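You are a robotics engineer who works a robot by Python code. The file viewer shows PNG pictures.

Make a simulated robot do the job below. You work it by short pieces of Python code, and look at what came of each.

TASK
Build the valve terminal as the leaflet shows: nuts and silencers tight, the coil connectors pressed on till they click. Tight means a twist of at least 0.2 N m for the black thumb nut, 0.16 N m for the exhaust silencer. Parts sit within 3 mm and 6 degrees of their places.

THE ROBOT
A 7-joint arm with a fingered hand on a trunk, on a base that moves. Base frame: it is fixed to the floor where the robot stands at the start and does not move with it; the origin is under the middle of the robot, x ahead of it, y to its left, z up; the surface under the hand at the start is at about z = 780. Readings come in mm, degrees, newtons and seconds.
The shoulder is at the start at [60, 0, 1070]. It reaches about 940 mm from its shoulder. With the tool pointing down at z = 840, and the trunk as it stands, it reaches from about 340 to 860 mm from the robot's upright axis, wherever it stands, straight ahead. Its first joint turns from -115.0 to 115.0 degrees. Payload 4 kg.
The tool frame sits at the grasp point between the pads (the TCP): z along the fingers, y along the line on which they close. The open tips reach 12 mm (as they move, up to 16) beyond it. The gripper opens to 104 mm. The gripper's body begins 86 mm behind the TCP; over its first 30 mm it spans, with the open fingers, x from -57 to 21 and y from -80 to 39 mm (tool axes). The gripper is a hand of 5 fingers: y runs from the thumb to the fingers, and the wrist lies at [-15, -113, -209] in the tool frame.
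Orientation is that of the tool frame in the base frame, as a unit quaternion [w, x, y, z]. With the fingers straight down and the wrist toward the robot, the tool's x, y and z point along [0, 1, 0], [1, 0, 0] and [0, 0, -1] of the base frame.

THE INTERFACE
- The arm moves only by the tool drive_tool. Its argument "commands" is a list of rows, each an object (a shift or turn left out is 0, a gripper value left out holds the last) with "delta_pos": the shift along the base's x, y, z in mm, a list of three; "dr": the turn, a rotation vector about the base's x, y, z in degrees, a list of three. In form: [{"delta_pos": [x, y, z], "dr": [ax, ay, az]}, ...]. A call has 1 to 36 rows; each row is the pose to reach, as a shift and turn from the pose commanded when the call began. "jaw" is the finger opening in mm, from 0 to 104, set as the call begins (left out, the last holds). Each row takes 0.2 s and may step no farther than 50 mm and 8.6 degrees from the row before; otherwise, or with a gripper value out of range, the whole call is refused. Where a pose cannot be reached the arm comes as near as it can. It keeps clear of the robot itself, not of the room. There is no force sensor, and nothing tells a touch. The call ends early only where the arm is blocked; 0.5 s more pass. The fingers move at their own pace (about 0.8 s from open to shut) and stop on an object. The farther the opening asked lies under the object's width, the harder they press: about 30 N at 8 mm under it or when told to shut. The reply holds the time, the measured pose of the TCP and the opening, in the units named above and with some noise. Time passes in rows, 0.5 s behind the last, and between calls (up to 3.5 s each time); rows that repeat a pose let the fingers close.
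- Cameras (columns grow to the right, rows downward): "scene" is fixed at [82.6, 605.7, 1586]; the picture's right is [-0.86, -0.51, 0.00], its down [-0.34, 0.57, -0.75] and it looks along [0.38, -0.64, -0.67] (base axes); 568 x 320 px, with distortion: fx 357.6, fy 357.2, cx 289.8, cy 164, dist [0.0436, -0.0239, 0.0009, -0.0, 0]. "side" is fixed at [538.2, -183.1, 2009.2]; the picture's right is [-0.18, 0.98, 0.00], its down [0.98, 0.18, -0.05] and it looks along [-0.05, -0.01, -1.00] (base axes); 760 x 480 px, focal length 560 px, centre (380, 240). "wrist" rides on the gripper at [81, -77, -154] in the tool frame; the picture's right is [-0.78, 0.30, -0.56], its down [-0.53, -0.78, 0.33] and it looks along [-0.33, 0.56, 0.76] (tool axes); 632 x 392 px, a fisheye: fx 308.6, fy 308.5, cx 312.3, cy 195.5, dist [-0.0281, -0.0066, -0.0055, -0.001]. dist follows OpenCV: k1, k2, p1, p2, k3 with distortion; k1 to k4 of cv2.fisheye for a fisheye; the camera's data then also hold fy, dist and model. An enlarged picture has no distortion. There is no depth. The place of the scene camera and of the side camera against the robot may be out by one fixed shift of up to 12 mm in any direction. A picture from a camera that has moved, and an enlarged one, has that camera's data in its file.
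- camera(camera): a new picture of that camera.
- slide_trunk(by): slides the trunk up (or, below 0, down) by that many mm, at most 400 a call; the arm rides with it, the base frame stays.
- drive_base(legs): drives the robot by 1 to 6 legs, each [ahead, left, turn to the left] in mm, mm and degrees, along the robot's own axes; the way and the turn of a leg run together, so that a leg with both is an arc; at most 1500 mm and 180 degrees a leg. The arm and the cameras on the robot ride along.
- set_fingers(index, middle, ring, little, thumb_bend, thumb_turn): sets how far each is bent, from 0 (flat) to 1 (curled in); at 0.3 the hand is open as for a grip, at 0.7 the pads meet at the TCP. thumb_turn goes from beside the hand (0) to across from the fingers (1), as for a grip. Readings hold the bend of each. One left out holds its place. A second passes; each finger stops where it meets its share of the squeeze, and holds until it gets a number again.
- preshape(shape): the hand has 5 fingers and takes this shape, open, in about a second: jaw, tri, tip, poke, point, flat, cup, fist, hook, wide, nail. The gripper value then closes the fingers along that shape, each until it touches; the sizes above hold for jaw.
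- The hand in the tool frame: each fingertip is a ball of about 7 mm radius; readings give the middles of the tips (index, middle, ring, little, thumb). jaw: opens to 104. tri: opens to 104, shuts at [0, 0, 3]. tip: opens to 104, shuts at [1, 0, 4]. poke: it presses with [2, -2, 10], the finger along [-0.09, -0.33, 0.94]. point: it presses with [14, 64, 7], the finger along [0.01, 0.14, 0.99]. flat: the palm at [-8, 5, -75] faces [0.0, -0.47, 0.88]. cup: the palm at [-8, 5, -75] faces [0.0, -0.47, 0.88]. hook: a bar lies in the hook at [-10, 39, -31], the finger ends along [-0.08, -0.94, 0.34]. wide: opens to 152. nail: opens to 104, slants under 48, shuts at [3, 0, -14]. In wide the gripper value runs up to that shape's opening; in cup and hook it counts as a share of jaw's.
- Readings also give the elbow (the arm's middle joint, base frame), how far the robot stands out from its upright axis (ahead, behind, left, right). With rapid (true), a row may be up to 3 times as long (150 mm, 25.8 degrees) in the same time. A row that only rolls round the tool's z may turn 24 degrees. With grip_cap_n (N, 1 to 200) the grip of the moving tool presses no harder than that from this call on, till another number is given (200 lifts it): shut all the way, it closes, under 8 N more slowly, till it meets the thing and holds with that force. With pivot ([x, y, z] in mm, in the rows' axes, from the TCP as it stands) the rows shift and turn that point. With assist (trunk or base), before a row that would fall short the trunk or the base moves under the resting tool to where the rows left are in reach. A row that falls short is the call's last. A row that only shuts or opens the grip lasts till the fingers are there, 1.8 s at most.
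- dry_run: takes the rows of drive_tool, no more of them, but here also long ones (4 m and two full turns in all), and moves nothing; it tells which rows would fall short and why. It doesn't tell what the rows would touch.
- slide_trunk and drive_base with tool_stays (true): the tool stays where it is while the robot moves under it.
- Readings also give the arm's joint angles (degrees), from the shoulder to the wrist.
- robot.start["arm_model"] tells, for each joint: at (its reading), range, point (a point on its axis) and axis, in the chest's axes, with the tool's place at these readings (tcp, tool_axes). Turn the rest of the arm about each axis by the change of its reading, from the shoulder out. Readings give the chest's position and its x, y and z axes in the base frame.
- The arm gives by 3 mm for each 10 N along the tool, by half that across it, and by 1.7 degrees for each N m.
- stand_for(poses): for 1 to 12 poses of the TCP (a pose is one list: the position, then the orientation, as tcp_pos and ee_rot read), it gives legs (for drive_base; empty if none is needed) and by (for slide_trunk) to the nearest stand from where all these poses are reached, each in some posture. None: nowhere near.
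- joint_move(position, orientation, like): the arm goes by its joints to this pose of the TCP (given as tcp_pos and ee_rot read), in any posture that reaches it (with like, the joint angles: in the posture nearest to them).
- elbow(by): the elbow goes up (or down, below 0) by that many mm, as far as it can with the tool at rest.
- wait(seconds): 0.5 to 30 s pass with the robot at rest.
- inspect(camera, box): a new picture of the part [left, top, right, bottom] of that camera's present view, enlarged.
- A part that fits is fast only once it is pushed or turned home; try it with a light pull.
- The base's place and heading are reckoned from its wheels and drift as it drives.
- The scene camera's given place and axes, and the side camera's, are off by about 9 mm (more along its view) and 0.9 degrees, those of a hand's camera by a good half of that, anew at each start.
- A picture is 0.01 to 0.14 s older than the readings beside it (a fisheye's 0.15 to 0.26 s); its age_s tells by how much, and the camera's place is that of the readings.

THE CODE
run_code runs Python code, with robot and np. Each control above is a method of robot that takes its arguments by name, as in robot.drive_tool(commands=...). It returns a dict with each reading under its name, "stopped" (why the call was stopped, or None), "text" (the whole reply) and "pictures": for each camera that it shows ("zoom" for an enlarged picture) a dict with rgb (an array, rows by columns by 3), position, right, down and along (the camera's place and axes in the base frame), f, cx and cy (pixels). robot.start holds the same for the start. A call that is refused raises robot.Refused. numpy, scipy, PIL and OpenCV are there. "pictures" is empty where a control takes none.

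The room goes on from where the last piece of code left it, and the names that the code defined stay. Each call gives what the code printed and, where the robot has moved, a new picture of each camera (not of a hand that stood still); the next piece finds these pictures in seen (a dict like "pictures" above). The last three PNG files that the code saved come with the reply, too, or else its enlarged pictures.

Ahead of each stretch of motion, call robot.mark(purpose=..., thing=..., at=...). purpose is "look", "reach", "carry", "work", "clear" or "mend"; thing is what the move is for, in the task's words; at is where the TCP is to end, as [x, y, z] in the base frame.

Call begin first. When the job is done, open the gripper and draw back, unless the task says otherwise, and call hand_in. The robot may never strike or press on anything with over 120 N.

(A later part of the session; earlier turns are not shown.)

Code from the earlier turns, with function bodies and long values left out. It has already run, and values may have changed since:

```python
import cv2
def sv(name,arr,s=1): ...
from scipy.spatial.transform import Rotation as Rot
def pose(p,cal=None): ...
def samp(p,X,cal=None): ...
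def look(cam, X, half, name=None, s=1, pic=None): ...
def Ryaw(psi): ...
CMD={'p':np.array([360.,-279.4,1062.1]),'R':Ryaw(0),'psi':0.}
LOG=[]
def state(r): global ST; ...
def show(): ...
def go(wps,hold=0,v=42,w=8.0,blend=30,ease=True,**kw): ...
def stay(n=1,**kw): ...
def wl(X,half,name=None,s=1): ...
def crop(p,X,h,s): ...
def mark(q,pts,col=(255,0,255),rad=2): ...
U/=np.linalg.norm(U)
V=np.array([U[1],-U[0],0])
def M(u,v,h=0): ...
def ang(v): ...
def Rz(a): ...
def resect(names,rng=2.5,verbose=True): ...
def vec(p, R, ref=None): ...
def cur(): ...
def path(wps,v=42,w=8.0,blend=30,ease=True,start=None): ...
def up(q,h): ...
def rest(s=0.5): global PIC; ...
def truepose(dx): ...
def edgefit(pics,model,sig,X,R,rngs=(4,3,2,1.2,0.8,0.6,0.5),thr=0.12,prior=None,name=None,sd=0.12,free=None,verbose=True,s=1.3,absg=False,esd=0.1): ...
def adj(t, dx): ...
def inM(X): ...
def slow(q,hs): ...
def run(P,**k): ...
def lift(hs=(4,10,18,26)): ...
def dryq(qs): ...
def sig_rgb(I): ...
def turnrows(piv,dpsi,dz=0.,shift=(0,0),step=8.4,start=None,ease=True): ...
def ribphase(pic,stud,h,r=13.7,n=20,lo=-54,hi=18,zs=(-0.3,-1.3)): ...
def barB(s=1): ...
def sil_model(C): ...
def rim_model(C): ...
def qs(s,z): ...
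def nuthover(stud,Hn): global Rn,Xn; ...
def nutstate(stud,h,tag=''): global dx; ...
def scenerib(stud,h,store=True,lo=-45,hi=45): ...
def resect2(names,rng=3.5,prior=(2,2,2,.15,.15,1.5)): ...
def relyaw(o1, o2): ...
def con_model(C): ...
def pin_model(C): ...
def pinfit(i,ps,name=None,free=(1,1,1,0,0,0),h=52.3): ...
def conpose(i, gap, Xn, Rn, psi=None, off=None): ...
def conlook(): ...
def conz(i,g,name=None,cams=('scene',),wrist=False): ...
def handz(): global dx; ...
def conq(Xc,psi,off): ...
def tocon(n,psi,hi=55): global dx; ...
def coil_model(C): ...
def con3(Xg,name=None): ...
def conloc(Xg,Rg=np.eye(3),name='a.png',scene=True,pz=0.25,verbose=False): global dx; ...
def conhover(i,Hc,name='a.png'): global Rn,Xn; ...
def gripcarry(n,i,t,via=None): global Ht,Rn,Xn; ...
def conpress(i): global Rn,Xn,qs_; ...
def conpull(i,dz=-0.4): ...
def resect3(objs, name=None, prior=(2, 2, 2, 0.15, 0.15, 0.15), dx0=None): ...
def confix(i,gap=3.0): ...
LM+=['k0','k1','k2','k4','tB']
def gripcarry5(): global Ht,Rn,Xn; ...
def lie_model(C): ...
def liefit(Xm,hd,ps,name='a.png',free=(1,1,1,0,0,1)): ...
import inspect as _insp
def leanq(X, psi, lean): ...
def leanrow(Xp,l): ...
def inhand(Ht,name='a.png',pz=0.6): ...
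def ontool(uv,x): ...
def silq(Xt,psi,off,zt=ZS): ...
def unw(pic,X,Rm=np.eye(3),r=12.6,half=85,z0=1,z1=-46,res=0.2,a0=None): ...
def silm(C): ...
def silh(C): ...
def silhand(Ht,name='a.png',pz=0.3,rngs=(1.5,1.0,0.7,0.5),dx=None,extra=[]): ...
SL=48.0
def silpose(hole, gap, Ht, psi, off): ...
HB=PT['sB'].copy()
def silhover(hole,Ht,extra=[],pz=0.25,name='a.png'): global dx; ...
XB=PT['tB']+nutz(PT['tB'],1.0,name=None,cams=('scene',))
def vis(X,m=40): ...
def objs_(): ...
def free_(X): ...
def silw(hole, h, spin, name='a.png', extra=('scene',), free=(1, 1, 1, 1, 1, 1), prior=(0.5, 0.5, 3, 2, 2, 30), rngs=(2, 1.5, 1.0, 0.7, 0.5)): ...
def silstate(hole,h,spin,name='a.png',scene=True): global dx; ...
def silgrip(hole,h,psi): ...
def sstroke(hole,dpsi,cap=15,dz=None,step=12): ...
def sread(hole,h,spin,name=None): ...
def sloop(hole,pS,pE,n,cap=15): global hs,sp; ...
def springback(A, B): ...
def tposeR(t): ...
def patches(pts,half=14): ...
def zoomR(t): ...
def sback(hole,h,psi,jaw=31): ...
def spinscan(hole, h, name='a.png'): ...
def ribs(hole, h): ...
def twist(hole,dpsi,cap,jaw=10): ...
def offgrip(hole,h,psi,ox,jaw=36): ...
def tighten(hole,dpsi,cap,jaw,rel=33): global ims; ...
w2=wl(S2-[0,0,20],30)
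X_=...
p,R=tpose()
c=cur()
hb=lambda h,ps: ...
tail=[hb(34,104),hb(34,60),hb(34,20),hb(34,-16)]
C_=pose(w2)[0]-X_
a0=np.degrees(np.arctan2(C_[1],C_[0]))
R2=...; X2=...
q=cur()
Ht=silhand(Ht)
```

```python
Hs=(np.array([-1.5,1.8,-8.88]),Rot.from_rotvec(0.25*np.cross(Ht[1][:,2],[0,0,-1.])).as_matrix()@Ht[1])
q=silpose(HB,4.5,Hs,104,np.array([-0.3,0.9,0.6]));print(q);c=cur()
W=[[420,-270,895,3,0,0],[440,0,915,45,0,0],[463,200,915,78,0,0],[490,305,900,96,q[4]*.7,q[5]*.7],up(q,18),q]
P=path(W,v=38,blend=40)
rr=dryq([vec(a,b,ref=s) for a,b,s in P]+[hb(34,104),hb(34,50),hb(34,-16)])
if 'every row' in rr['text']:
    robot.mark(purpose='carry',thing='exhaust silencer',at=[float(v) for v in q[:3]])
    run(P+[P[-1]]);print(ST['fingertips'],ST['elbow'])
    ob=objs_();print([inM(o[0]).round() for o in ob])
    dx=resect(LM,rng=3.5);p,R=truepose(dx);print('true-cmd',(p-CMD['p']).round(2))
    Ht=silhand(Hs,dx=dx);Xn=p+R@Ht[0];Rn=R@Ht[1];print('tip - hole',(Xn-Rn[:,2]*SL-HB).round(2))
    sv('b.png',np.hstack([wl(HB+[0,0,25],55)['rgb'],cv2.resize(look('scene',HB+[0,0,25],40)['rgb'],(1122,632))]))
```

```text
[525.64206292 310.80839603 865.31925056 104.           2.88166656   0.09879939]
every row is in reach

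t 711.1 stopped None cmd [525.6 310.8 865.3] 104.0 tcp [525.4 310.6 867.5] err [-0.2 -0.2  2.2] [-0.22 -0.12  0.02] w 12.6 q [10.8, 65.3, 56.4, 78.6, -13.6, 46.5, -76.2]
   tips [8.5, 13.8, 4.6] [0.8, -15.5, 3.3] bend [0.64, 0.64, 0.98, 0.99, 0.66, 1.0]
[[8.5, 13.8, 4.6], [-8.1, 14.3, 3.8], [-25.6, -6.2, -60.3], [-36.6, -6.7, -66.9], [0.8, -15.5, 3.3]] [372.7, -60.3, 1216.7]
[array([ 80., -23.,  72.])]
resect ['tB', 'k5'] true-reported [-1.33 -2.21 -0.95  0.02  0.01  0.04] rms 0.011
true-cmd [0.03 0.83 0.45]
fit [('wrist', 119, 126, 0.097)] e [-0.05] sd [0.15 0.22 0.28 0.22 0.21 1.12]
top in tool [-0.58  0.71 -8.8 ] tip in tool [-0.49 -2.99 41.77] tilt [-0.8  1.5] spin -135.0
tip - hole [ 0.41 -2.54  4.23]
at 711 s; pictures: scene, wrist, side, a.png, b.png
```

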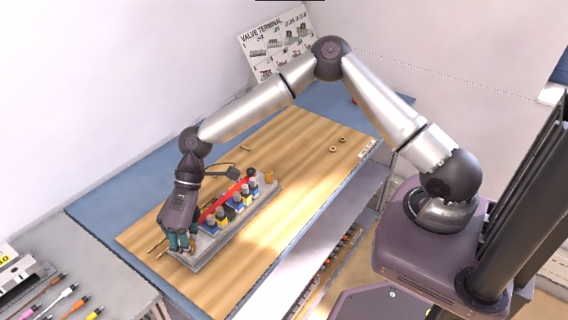

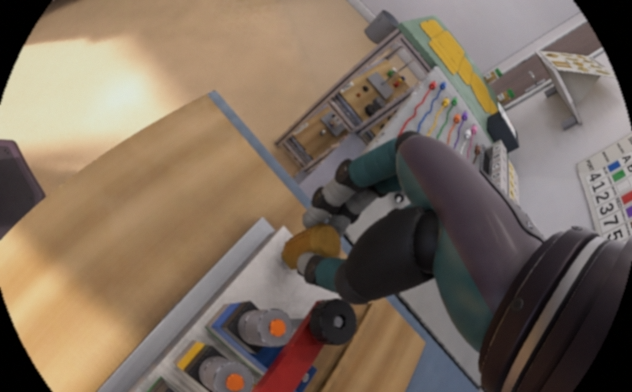

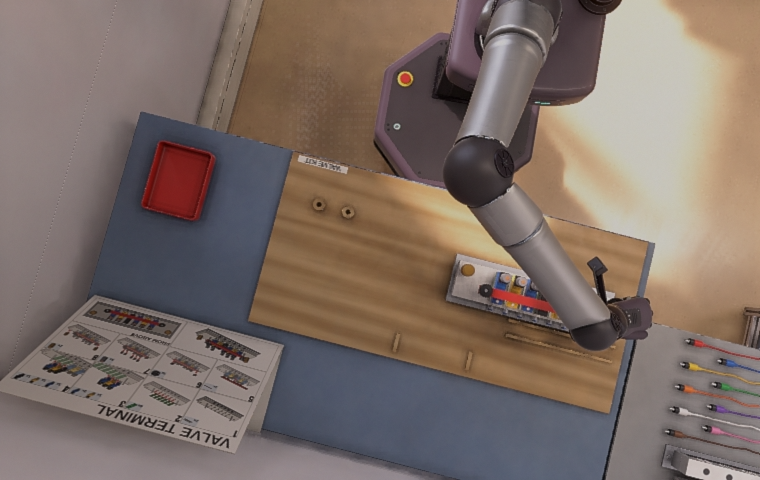

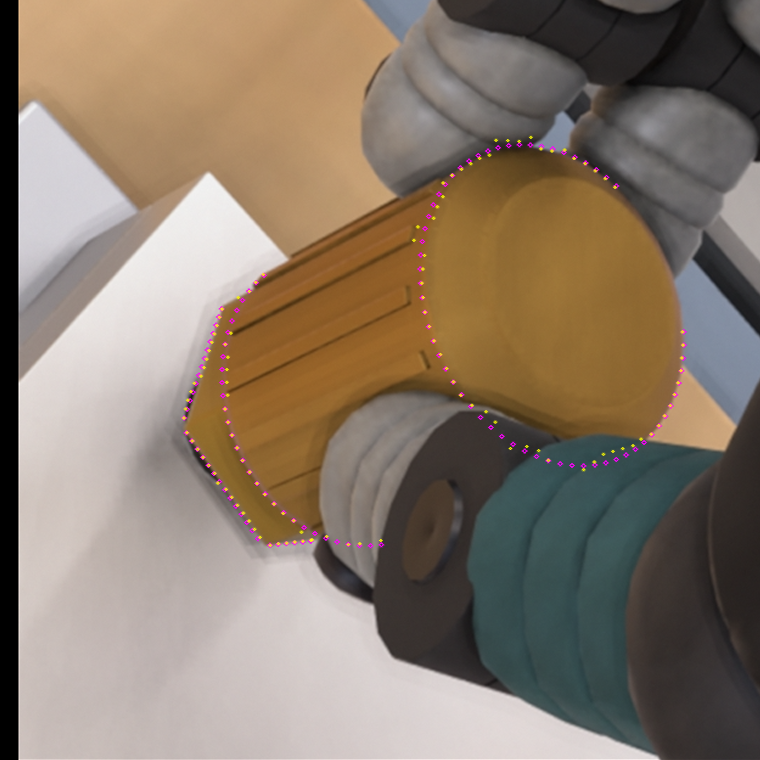

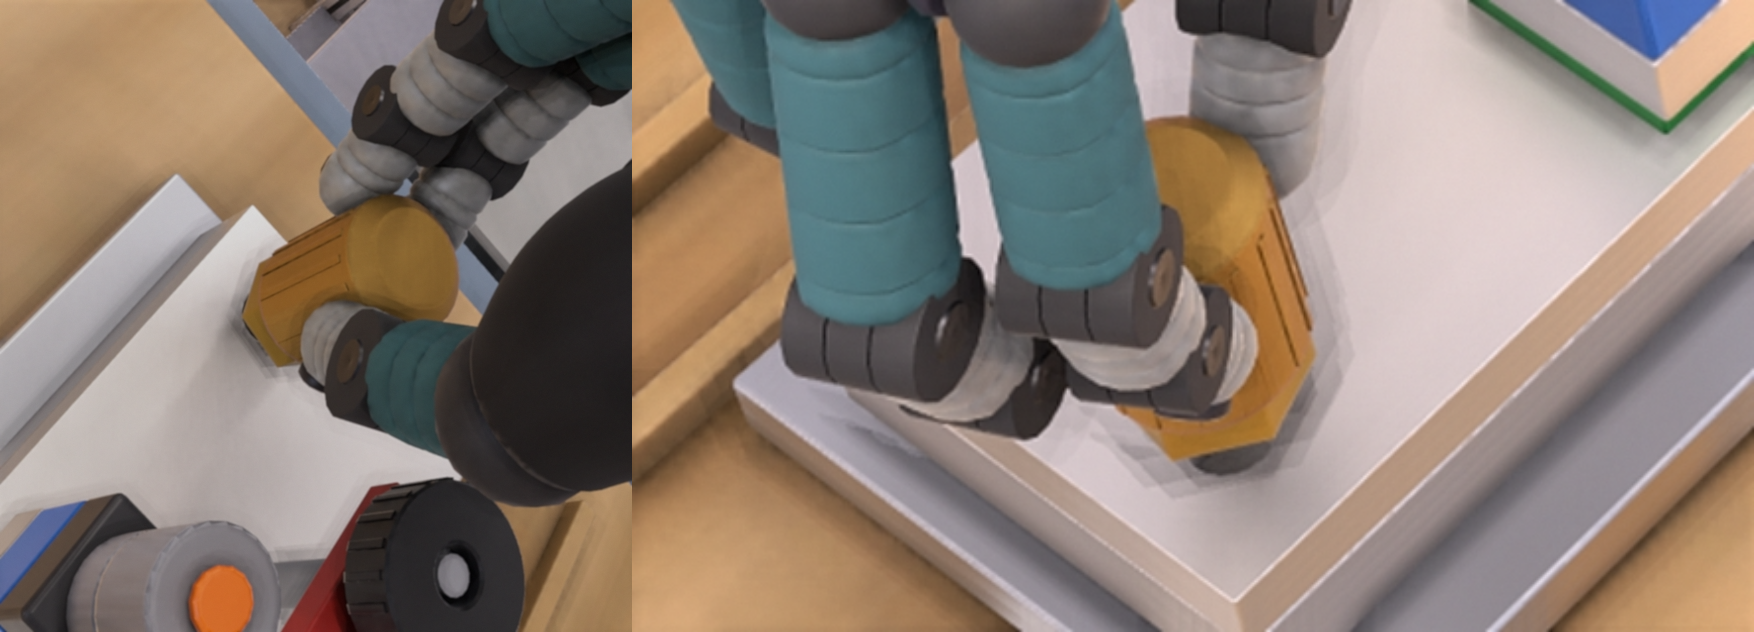

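```python
off=p-CMD['p'];q=silpose(HB,2.3,Ht,104,off);print(q)
robot.mark(purpose='carry',thing='exhaust silencer',at=[float(v) for v in q[:3]])
go([q],hold=1,v=4,w=3);print(ST['fingertips'])
dx=resect(LM,rng=3.5);p,R=truepose(dx);print('true-cmd',(p-CMD['p']).round(2))
Ht=silhand(Ht,dx=dx);Xn=p+R@Ht[0];Rn=R@Ht[1];print('tip - hole',(Xn-Rn[:,2]*SL-HB).round(2))
s_=look('scene',HB+[0,0,12],22);Pm=Xn+silh((pose(s_)[0]-Xn)@Rn)[0]@Rn.T
cir=[HB+[6*np.cos(a),6*np.sin(a),0] for a in np.linspace(0,6.28,40)]
q_=crop(s_,HB+[0,0,12],158,2.4);q_['rgb']=mark(q_,Pm,(0,255,0));sv('c.png',mark(q_,cir))
```

```text
[525.80753469 312.3299379  863.41147463 104.           4.09014342   0.91496146]
t 712.6 stopped None cmd [525.8 312.3 863.4] 104.0 tcp [525.8 314.1 866.1] err [-0.   1.8  2.7] [-0.05  0.05 -0.09] w 15.2 q [11.4, 66.6, 57.1, 78.1, -12.9, 46.9, -77.1]
   tips [8.5, 13.8, 4.6] [0.8, -13.8, 2.7] bend [0.65, 0.64, 0.99, 1.0, 0.64, 1.0]
[[8.5, 13.8, 4.6], [-9.3, 14.6, 3.6], [-25.7, -4.6, -62.4], [-35.9, -6.3, -67.0], [0.8, -13.8, 2.7]]
resect ['tB', 'k5'] true-reported [-1.81 -1.32 -1.7   0.03  0.02  0.12] rms 0.023
true-cmd [ 0.15  1.51 -0.12]
fit [('wrist', 117, 124, 0.097)] e [-0.03] sd [0.15 0.23 0.28 0.22 0.21 0.96]
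top in tool [-1.29  1.46 -8.69] tip in tool [-1.56 -3.55 41.76] tilt [-0.6  1.3] spin -135.4
tip - hole [1.13 0.46 1.68]
at 713 s; pictures: scene, wrist, side, a.png, c.png
```

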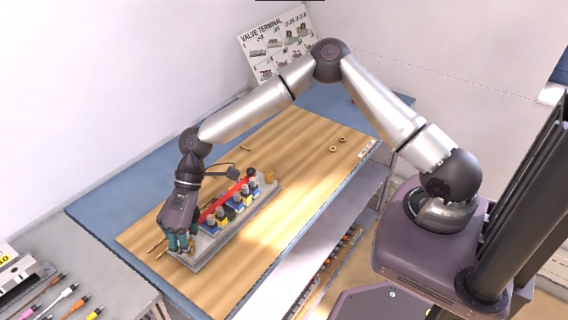

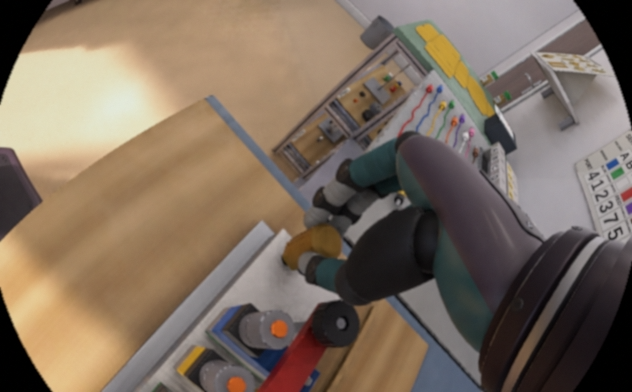

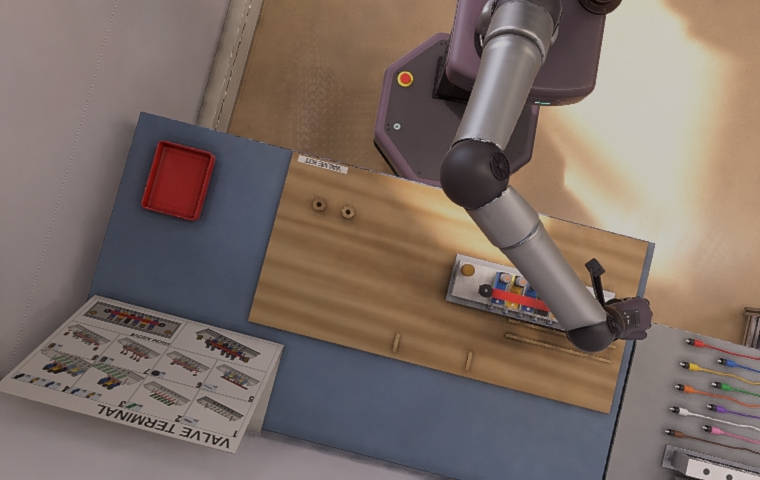

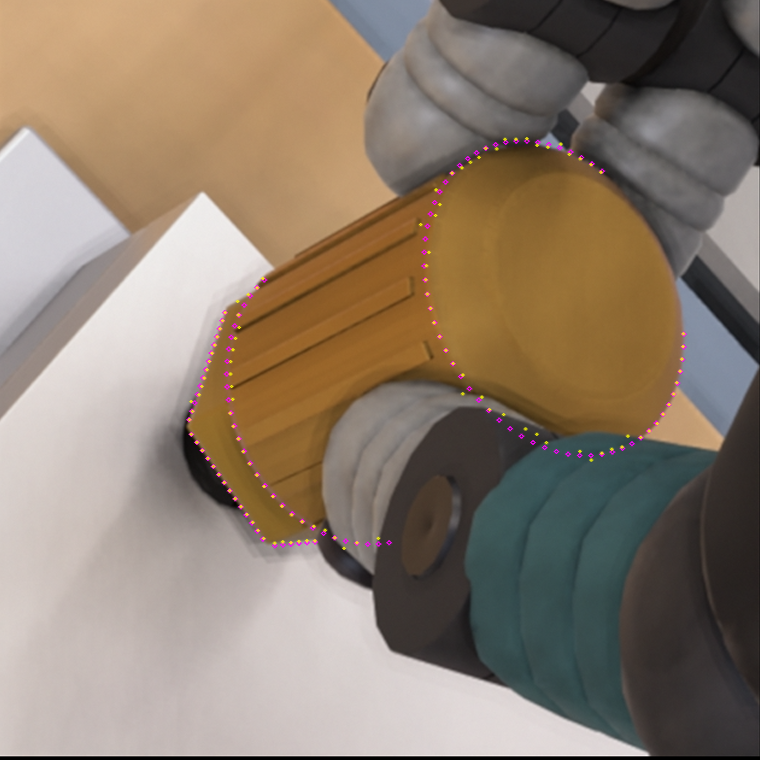

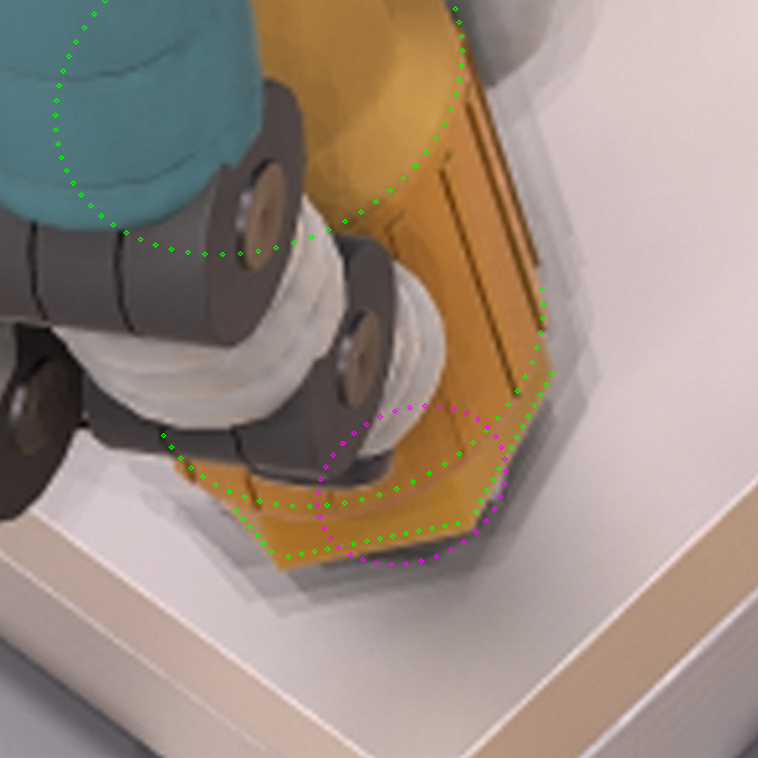

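```python
def silvis(pics):
    # model that leaves out points which the picture shows as not brass on the inner side
    def mk(X,Rr):
        def m(C):
            P,T,N=silh(C);pic=min(pics,key=lambda p_:np.linalg.norm((pose(p_)[0]-X)@Rr-C))
            k=np.ones(len(P),bool)
            for d_ in(1.2,2.0):
                Q=P-N*d_*0.8+np.array([0,0,d_*0.8])*(P[:,2:]<-10);v=samp(pic,(X+Q@Rr.T)[None])[0].astype(float)
                k&=(v[:,0]-v[:,2])>0.45*v[:,0]
            return P[k],T[k],N[k]
        return m
    return mk
ps=[adj(wl(Xn-[0,0,22],30),dx),look('scene',Xn-[0,0,22],28)]
X3,R3=edgefit(ps,silvis(ps)(Xn,Rn),sig_rgb,Xn,Rn,rngs=(1.2,0.9,0.7,0.5),thr=0.012,prior=np.array([3,3,1,30,30,30]),esd=0.05,name='a.png')
print('tip - hole',(X3-R3[:,2]*SL-HB).round(2),'tilt',np.degrees(R3[:2,2]).round(1),'top in tool',((X3-p)@R).round(2))
w=adj(wl(HB+[0,0,8],16),dx);sv('c.png',mark(w,cir))
```

```text
fit [('wrist', 98, 102, 0.101), ('scene', 73, 73, 0.184)] e [0.   0.04] sd [0.1  0.12 0.12 0.22 0.22 0.98]
tip - hole [0.87 0.84 1.15] tilt [0.1 1.3] top in tool [-1.68  1.68 -8.14]
at 713 s; pictures: a.png, c.png
```

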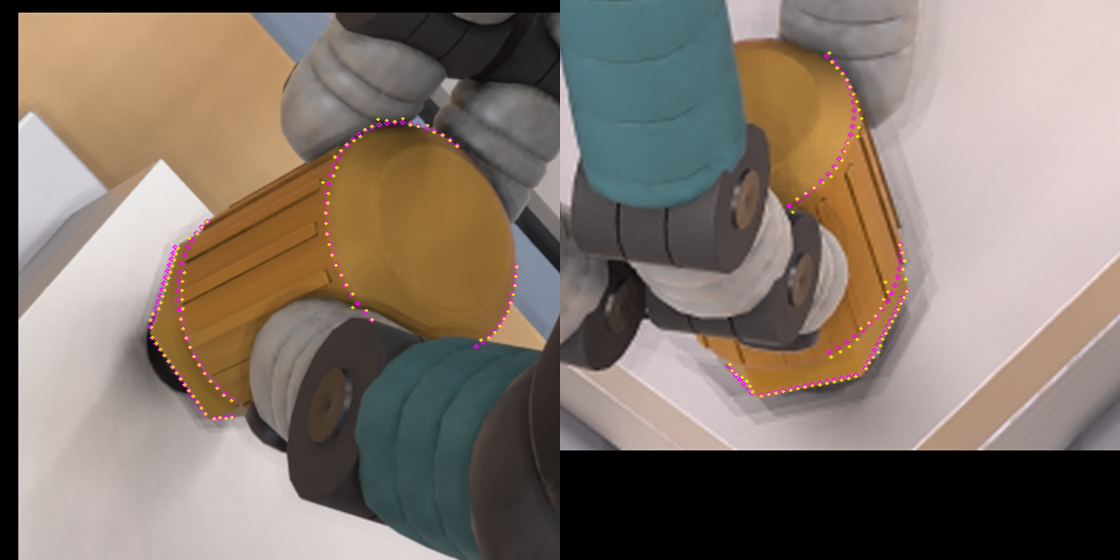

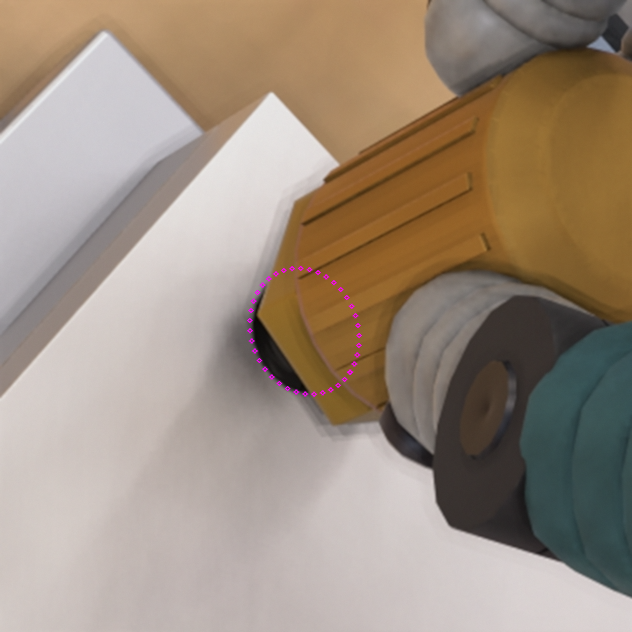

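```python
Ht=((X3-p)@R,R.T@R3);off=p-CMD['p'];q=silpose(HB,1.2,Ht,104,off);print(q)
robot.mark(purpose='carry',thing='exhaust silencer',at=[float(v) for v in up(q,-4.8)[:3]])
run(slow(q,(0,-0.3,-1.6,-3.2,-4.4,-4.8,-4.8)));print(ST['fingertips'])
def silboth(hole,Ht,name='a.png'):
    global dx
    dx=resect(LM,rng=3.5);p,R=truepose(dx);Xg=p+R@Ht[0];Rg=R@Ht[1]
    ps=[adj(wl(Xg-[0,0,22],30),dx),look('scene',Xg-[0,0,22],28)]
    for k in range(2):
        Xg,Rg=edgefit(ps,silvis(ps)(Xg,Rg),sig_rgb,Xg,Rg,rngs=(1.6,1.1,0.7,0.5) if k==0 else (0.7,0.5),thr=0.012,prior=np.array([3,3,2,30,30,30]),esd=0.05,name=name,verbose=k>0)
    print('true-cmd',(p-CMD['p']).round(2),'tip - hole',(Xg-Rg[:,2]*SL-hole).round(2),'h',round(Xg[2]-hole[2],2),'tilt',np.degrees(Rg[:2,2]).round(1),'spin',round(ang(Rg[:,0]),1),'top in tool',((Xg-p)@R).round(2))
    return ((Xg-p)@R,R.T@Rg),Xg[2]-hole[2],ang(Rg[:,0])
Ht,hs,sp=silboth(HB,Ht)
```

```text
[524.86533173 310.59505533 863.44490983 104.           5.38408623   0.9881682 ]
t 714.1 stopped None cmd [524.9 310.6 858.6] 104.0 tcp [525.3 312.4 861.4] err [0.4 1.8 2.8] [-0.22  0.23 -0.08] w 15.5 q [12.2, 67.6, 57.6, 78.5, -12.7, 46.3, -78.3]
   tips [8.5, 13.8, 4.6] [1.6, -15.0, 3.6] bend [0.65, 0.64, 0.99, 1.0, 0.64, 1.0]
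[[8.5, 13.8, 4.6], [-9.3, 14.6, 3.6], [-25.3, -5.6, -61.3], [-36.0, -6.4, -67.3], [1.6, -15.0, 3.6]]
resect ['tB', 'k5'] true-reported [-0.3  -1.08 -0.35  0.01 -0.    0.01] rms 0.004
fit [('wrist', 96, 102, 0.087), ('scene', 86, 86, 0.157)] e [-0.03  0.02] sd [0.09 0.11 0.1  0.23 0.2  0.99]
true-cmd [0.17 1.71 0.6 ] tip - hole [-0.07  0.11 -2.93] h 45.07 tilt [ 0.3 -0.6] spin -134.1 top in tool [-1.66  1.07 -8.15]
at 714 s; pictures: scene, wrist, side, a.png
```

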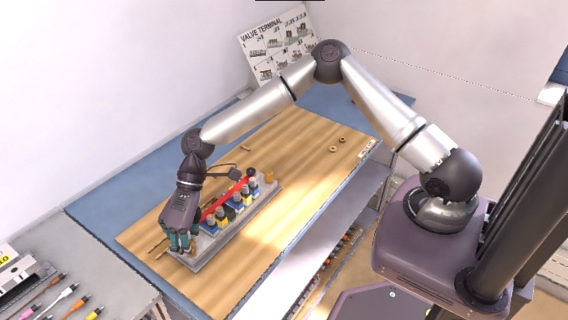

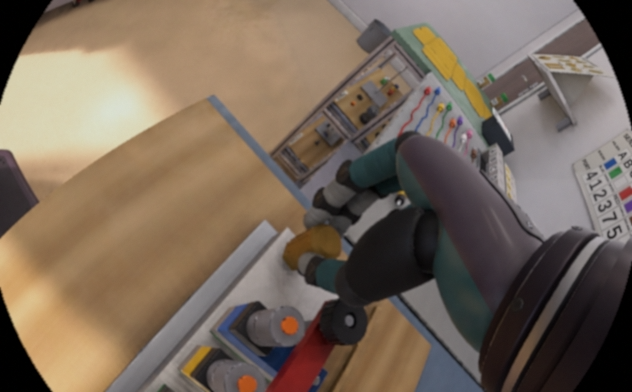

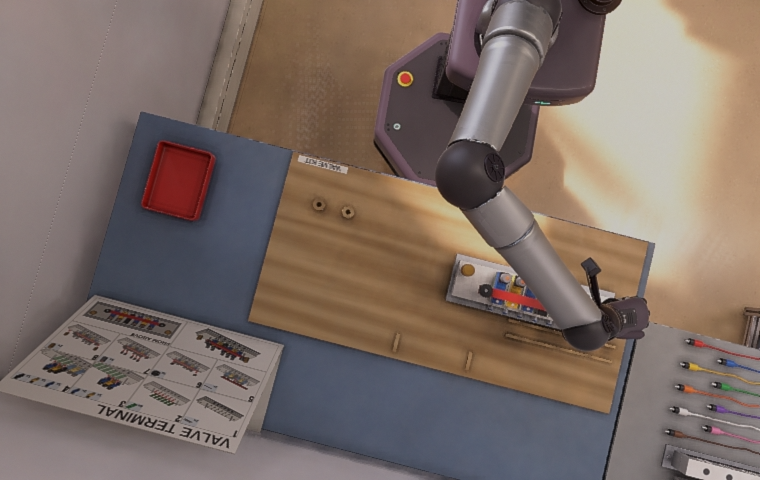

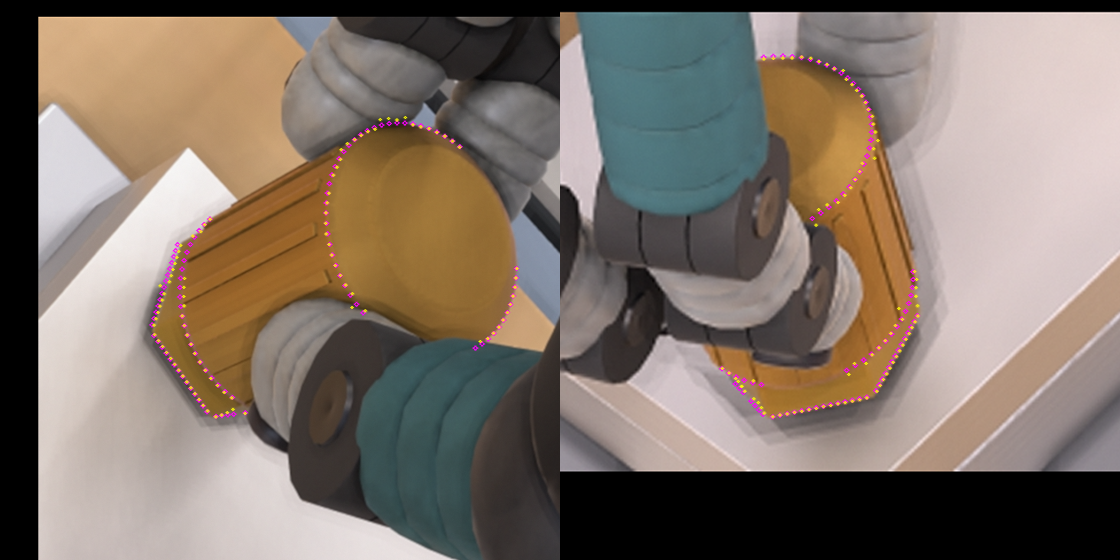

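```python
P=turnrows(HB-[0.1,1.0,0],-118,-1.4,step=8.3)
rr=dryq([vec(a,b,ref=s) for a,b,s in P])
if 'every row' in rr['text']:
    robot.mark(purpose='work',thing='exhaust silencer',at=[float(v) for v in P[-1][0]])
    run(P+[P[-1]]);print(ST['fingertips'],ST['elbow'])
    h0=hs;hs,sp=sread(HB,hs-0.5,sp-118,name='a.png');print('dh',hs-h0)
    sv('b.png',np.hstack([wl(HB+[15,-20,45],55)['rgb'],cv2.resize(look('scene',HB+[10,-15,45],45)['rgb'],(1122,632))]))
```

```text
every row is in reach

t 718.3 stopped None cmd [525.4 314.4 857.2] -14.0 tcp [524.9 316.  859.3] err [-0.5  1.6  2.1] [-0.14 -0.11  0.01] w 15.9 q [-89.8, 72.8, -71.5, 95.7, 54.8, 30.2, 26.4]
   tips [8.7, 14.1, 3.9] [0.7, -13.6, 2.9] bend [0.64, 0.64, 0.98, 0.99, 0.64, 1.0]
[[8.7, 14.1, 3.9], [-9.3, 14.6, 3.6], [-25.9, -6.0, -60.2], [-36.5, -7.1, -66.5], [0.7, -13.6, 2.9]] [58.2, 334.0, 1172.3]
silencer top [ 0.    0.   45.04] tilt [0. 0.] spin 115.4
dh -0.029249182138983087
at 718 s; pictures: scene, wrist, side, a.png, b.png
```

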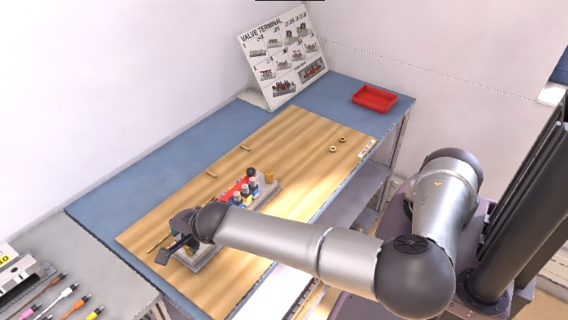

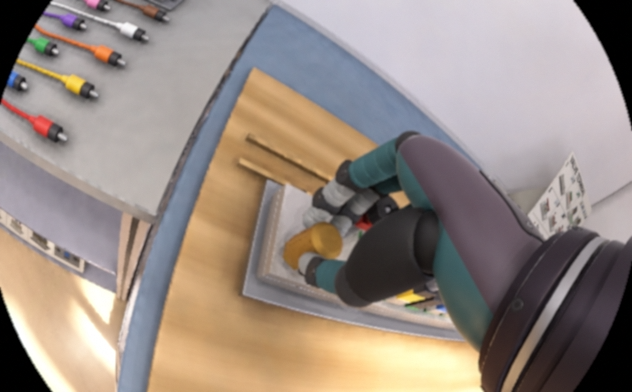

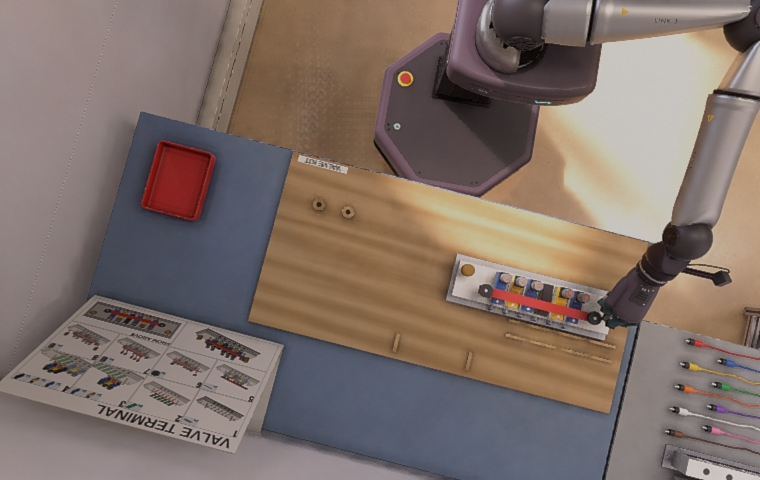

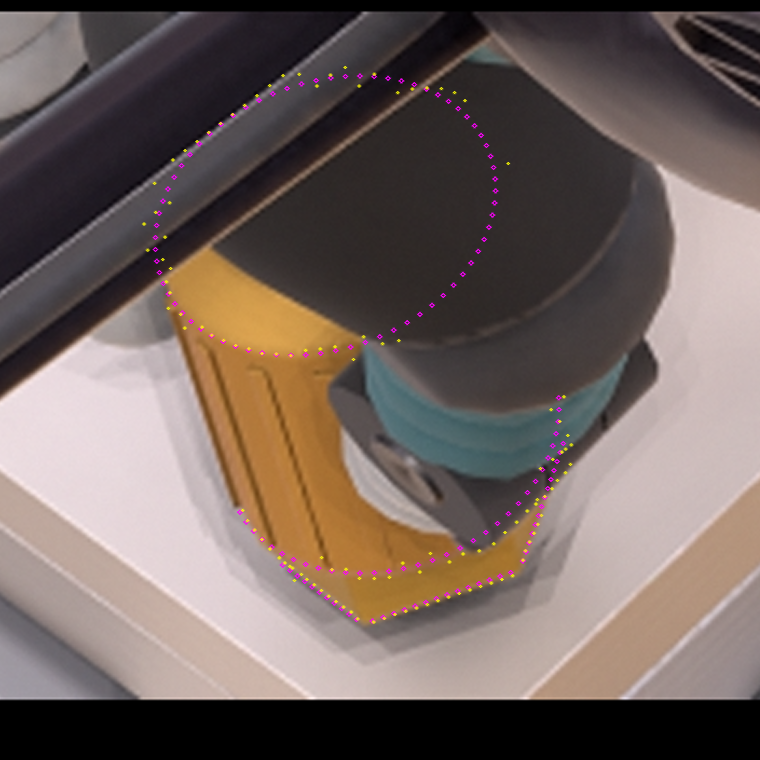

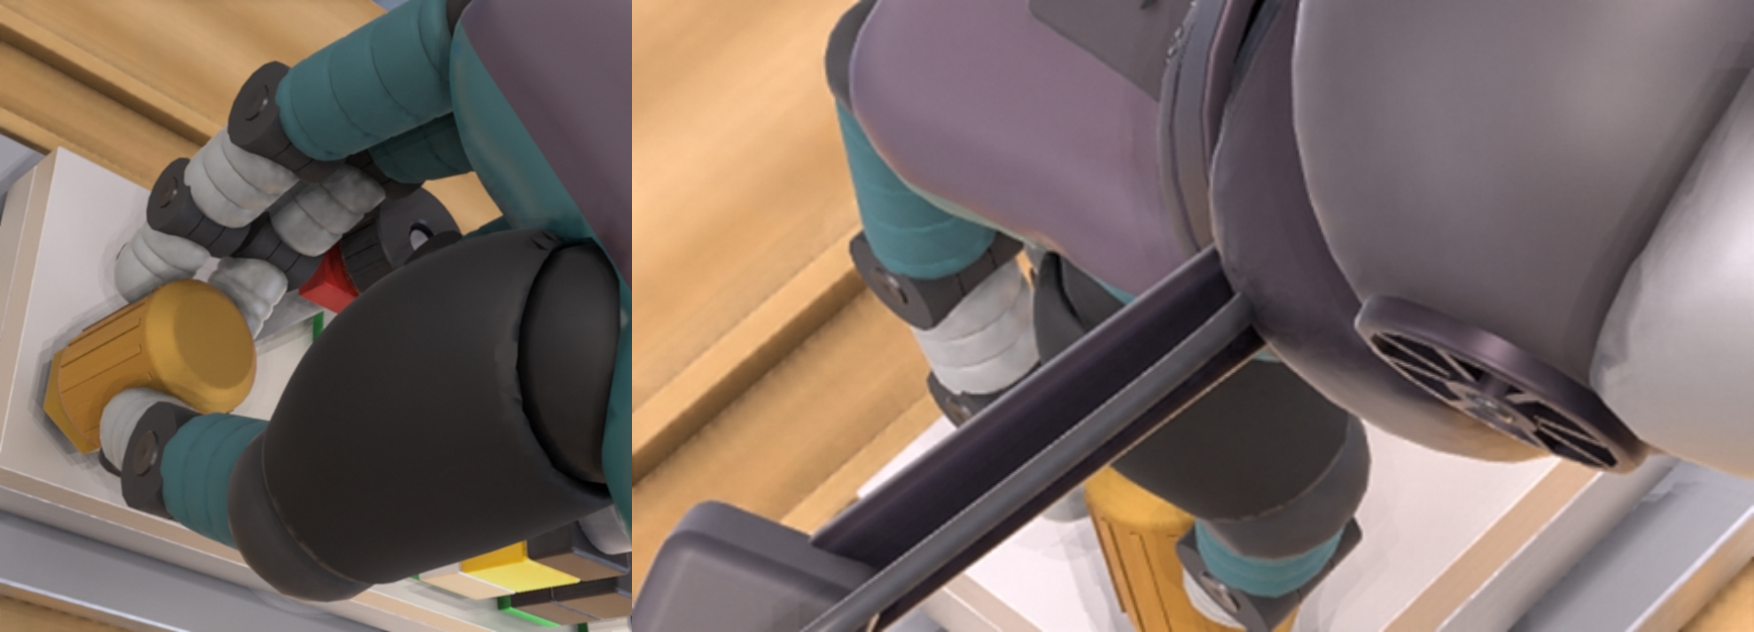

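```python
Xg=HB+[0,0,44.8]
ps=[look('side',Xg-[0,0,20],28),look('scene',Xg-[0,0,22],28)]
sv('b.png',ps[0]['rgb'])
def man_model(C):
    P=[];T=[];N=[]
    for u in np.arange(120,168,2.):
        P.append(M(u,-VM,0));T.append(U);N.append(-V)
    return np.array(P),np.array(T),np.array(N)
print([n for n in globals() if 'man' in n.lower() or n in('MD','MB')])
w=wl(HB+[0,0,10],50,'c.png')
X3,R3=edgefit(ps,silvis(ps)(Xg,Rz(sp)),sig_rgb,Xg,Rz(sp),rngs=(1.2,0.9,0.7,0.5),thr=0.012,prior=np.array([3,3,2,3,3,30]),esd=0.05,name='a.png')
print('top-hole',(X3-HB).round(2),'tip - hole',(X3-R3[:,2]*SL-HB).round(2),'tilt',np.degrees(R3[:2,2]).round(1),ang(R3[:,0]))
Ht2=silhand(Ht,name=None)
```

```text
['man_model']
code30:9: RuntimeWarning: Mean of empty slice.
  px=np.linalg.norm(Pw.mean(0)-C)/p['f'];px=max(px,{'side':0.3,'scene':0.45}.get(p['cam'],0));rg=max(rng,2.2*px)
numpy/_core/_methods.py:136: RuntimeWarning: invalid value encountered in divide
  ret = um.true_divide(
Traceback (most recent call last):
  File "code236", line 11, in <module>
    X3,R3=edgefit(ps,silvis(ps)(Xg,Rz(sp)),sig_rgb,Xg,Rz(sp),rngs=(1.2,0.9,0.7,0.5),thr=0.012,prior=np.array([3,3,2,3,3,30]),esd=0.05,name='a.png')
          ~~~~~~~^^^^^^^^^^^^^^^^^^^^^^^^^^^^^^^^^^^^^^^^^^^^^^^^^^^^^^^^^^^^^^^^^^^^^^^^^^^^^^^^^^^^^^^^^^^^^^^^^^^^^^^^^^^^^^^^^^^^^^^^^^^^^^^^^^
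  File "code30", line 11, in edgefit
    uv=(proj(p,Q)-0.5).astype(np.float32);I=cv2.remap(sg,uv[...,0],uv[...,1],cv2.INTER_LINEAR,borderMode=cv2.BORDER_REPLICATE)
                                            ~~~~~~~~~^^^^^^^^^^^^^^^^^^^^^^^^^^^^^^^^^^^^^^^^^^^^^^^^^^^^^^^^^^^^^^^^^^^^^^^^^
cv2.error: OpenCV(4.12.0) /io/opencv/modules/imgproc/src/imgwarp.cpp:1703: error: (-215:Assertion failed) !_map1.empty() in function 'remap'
at 718 s; pictures: b.png, c.png
```

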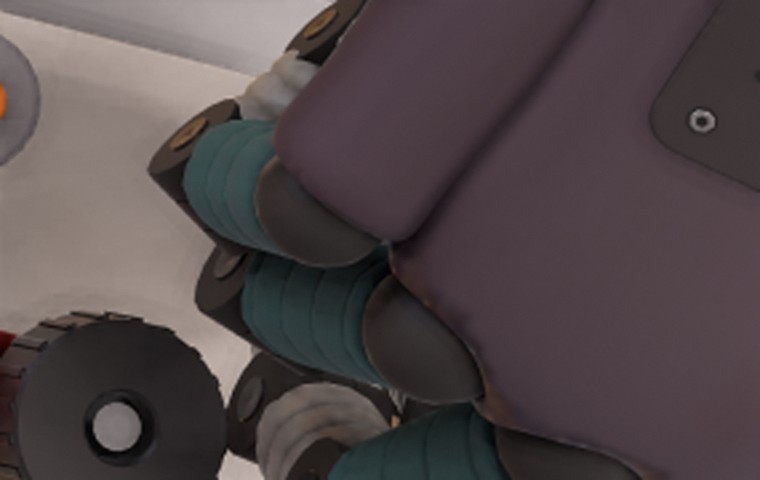

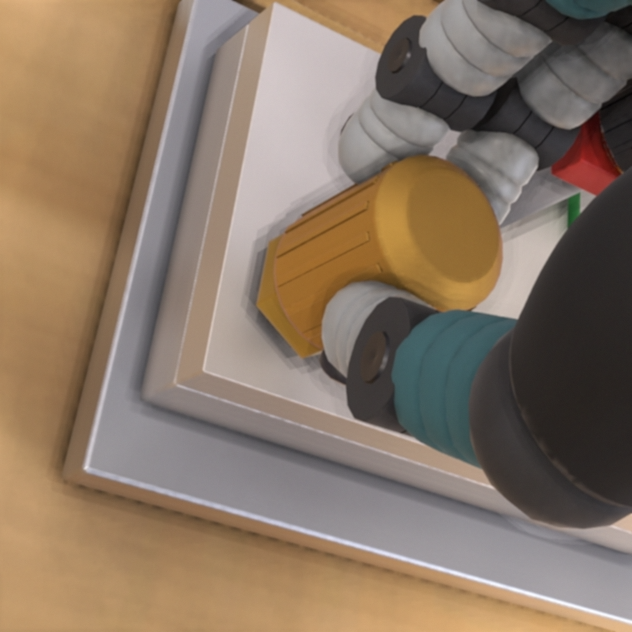

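```python
Ht2=silhand(Ht,name='b.png')
def sread(hole,h,spin,name=None,free=(0,0,1,0,0,1),xy=(0,0)):
    Xg=hole+[*xy,h];ps=[look('scene',Xg-[0,0,22],28)];Rg=Rz(spin)
    for rn in((1.6,1.0,0.7),(0.7,0.5)):
        Xg,Rg=edgefit(ps,silvis(ps)(Xg,Rg),sig_rgb,Xg,Rg,rngs=rn,thr=0.012,free=free,prior=np.array([.5,.5,3,2,2,30]),esd=0.05,name=name,verbose=False)
    print('silencer top',(Xg-hole).round(2),'tilt',np.degrees(Rg[:2,2]).round(1),'spin',round(ang(Rg[:,0]),1));return Xg[2]-hole[2],ang(Rg[:,0])
sread(HB,44.8,115,name='a.png');sread(HB,44.8,115,free=(1,1,1,0,0,1));sread(HB,44.8,115,free=(1,1,1,1,1,1))
```

```text
fit [('wrist', 119, 123, 0.058)] e [0.04] sd [0.16 0.22 0.27 0.17 0.21 1.  ]
top in tool [-1.87  2.64 -8.18] tip in tool [-1.31 -2.52 42.25] tilt [ 0.1 -0.2] spin 114.1
silencer top [ 0.    0.   44.83] tilt [0. 0.] spin 114.7
silencer top [-0.16 -0.18 44.81] tilt [0. 0.] spin 114.4
silencer top [ 0.02  0.01 45.13] tilt [0.8 0.1] spin 113.8
at 718 s; pictures: b.png, a.png
```

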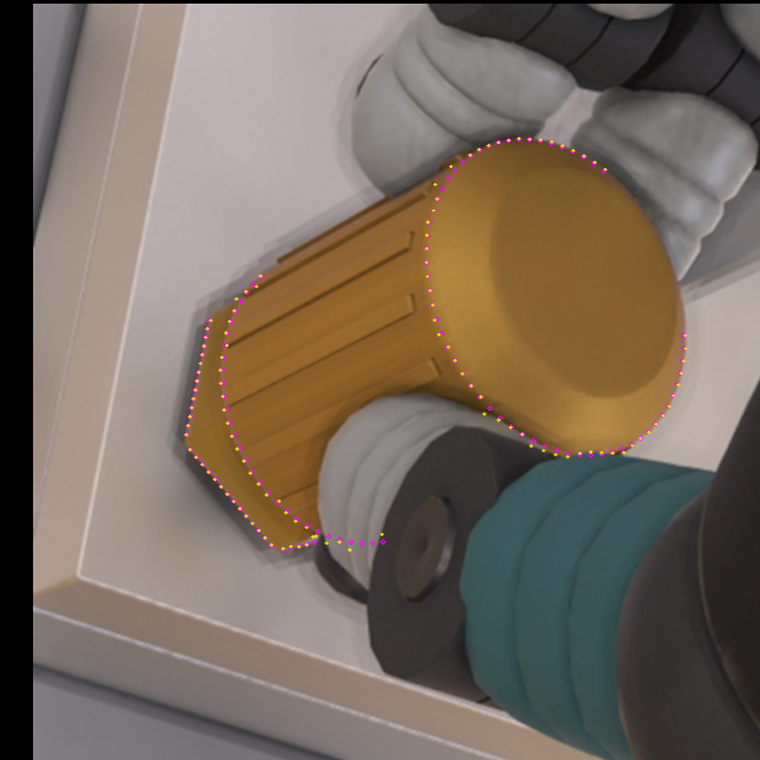

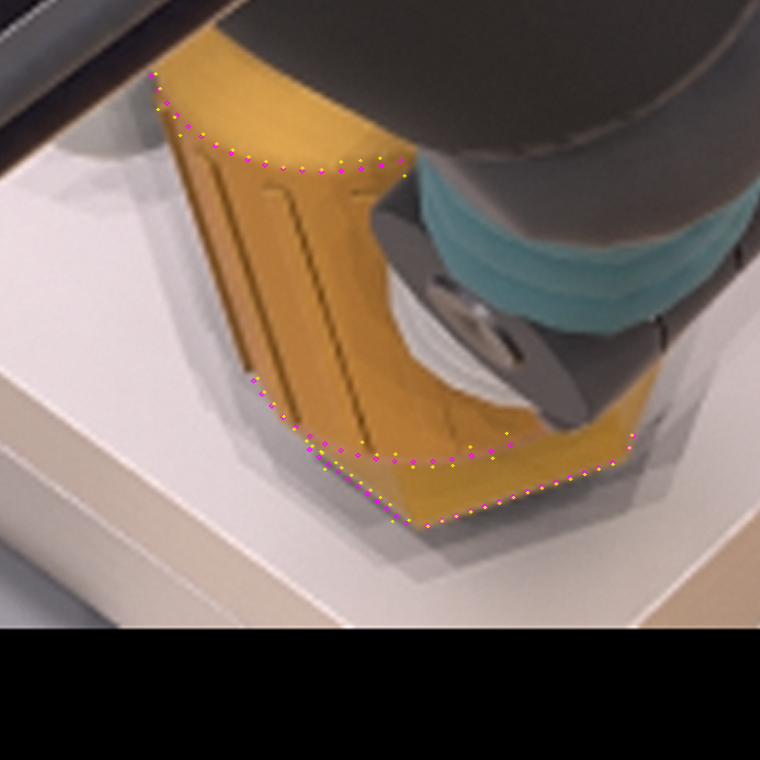

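```python
OFFS=np.array([0.1,1.0,0.4]);ZG=-7.6
def silgrip(hole,h,psi): R=Ryaw(psi);return np.array([*(hole+[0,0,h]-R@[-0.3,0.9,ZG]-OFFS),psi,0,0])
exec(_insp.getsource(sback).replace('c[3]+7*np.sign','c[3]+6*np.sign'))
hs,sp=44.82,114.5
sback(HB,hs,103);show();print(ST['elbow'])
h1,s1_=sread(HB,hs,sp,name='a.png')
sv('b.png',np.hstack([wl(HB+[15,-20,45],50)['rgb'],cv2.resize(look('scene',HB+[10,-15,45],45)['rgb'],(1122,632))]))
dx=resect(LM,rng=3.5);p,R=truepose(dx);print('true-cmd',(p-CMD['p']).round(2))
Xg=HB+[0,0,hs];Ht,hs,sp=silboth(HB,((Xg-p)@R,R.T@Rz(sp)),name='c.png')
```

```text
t 721.6 stopped None cmd [526.2 311.4 859.2] 103.0 tcp [526.9 312.  862. ] err [0.7 0.6 2.8] [ 0.13 -0.1   0.09] w 31.7 q [-19.4, 50.8, 3.9, 78.1, 43.5, 53.7, -108.7]
   tips [9.7, 22.1, 4.5] [0.1, -22.8, 1.9] bend [0.58, 0.58, 0.95, 0.97, 0.57, 1.0]
[317.0, 87.4, 1289.8]
silencer top [ 0.    0.   44.67] tilt [0. 0.] spin 114.7
resect ['tB', 'k5'] true-reported [-2.28  0.49 -1.33 -0.01 -0.02 -0.15] rms 0.02
true-cmd [-0.73  1.36 -0.4 ]
resect ['tB', 'k5'] true-reported [-2.28  0.49 -1.35 -0.01 -0.02 -0.15] rms 0.02
fit [('wrist', 114, 118, 0.069), ('scene', 88, 88, 0.109)] e [ 0.01 -0.02] sd [0.09 0.09 0.11 0.18 0.17 0.96]
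true-cmd [-0.72  1.36 -0.42] tip - hole [-0.06 -0.01 -3.43] h 44.57 tilt [ 0.  -0.5] spin 114.7 top in tool [-0.93  0.   -8.16]
at 722 s; pictures: scene, wrist, side, a.png, b.png, c.png
```

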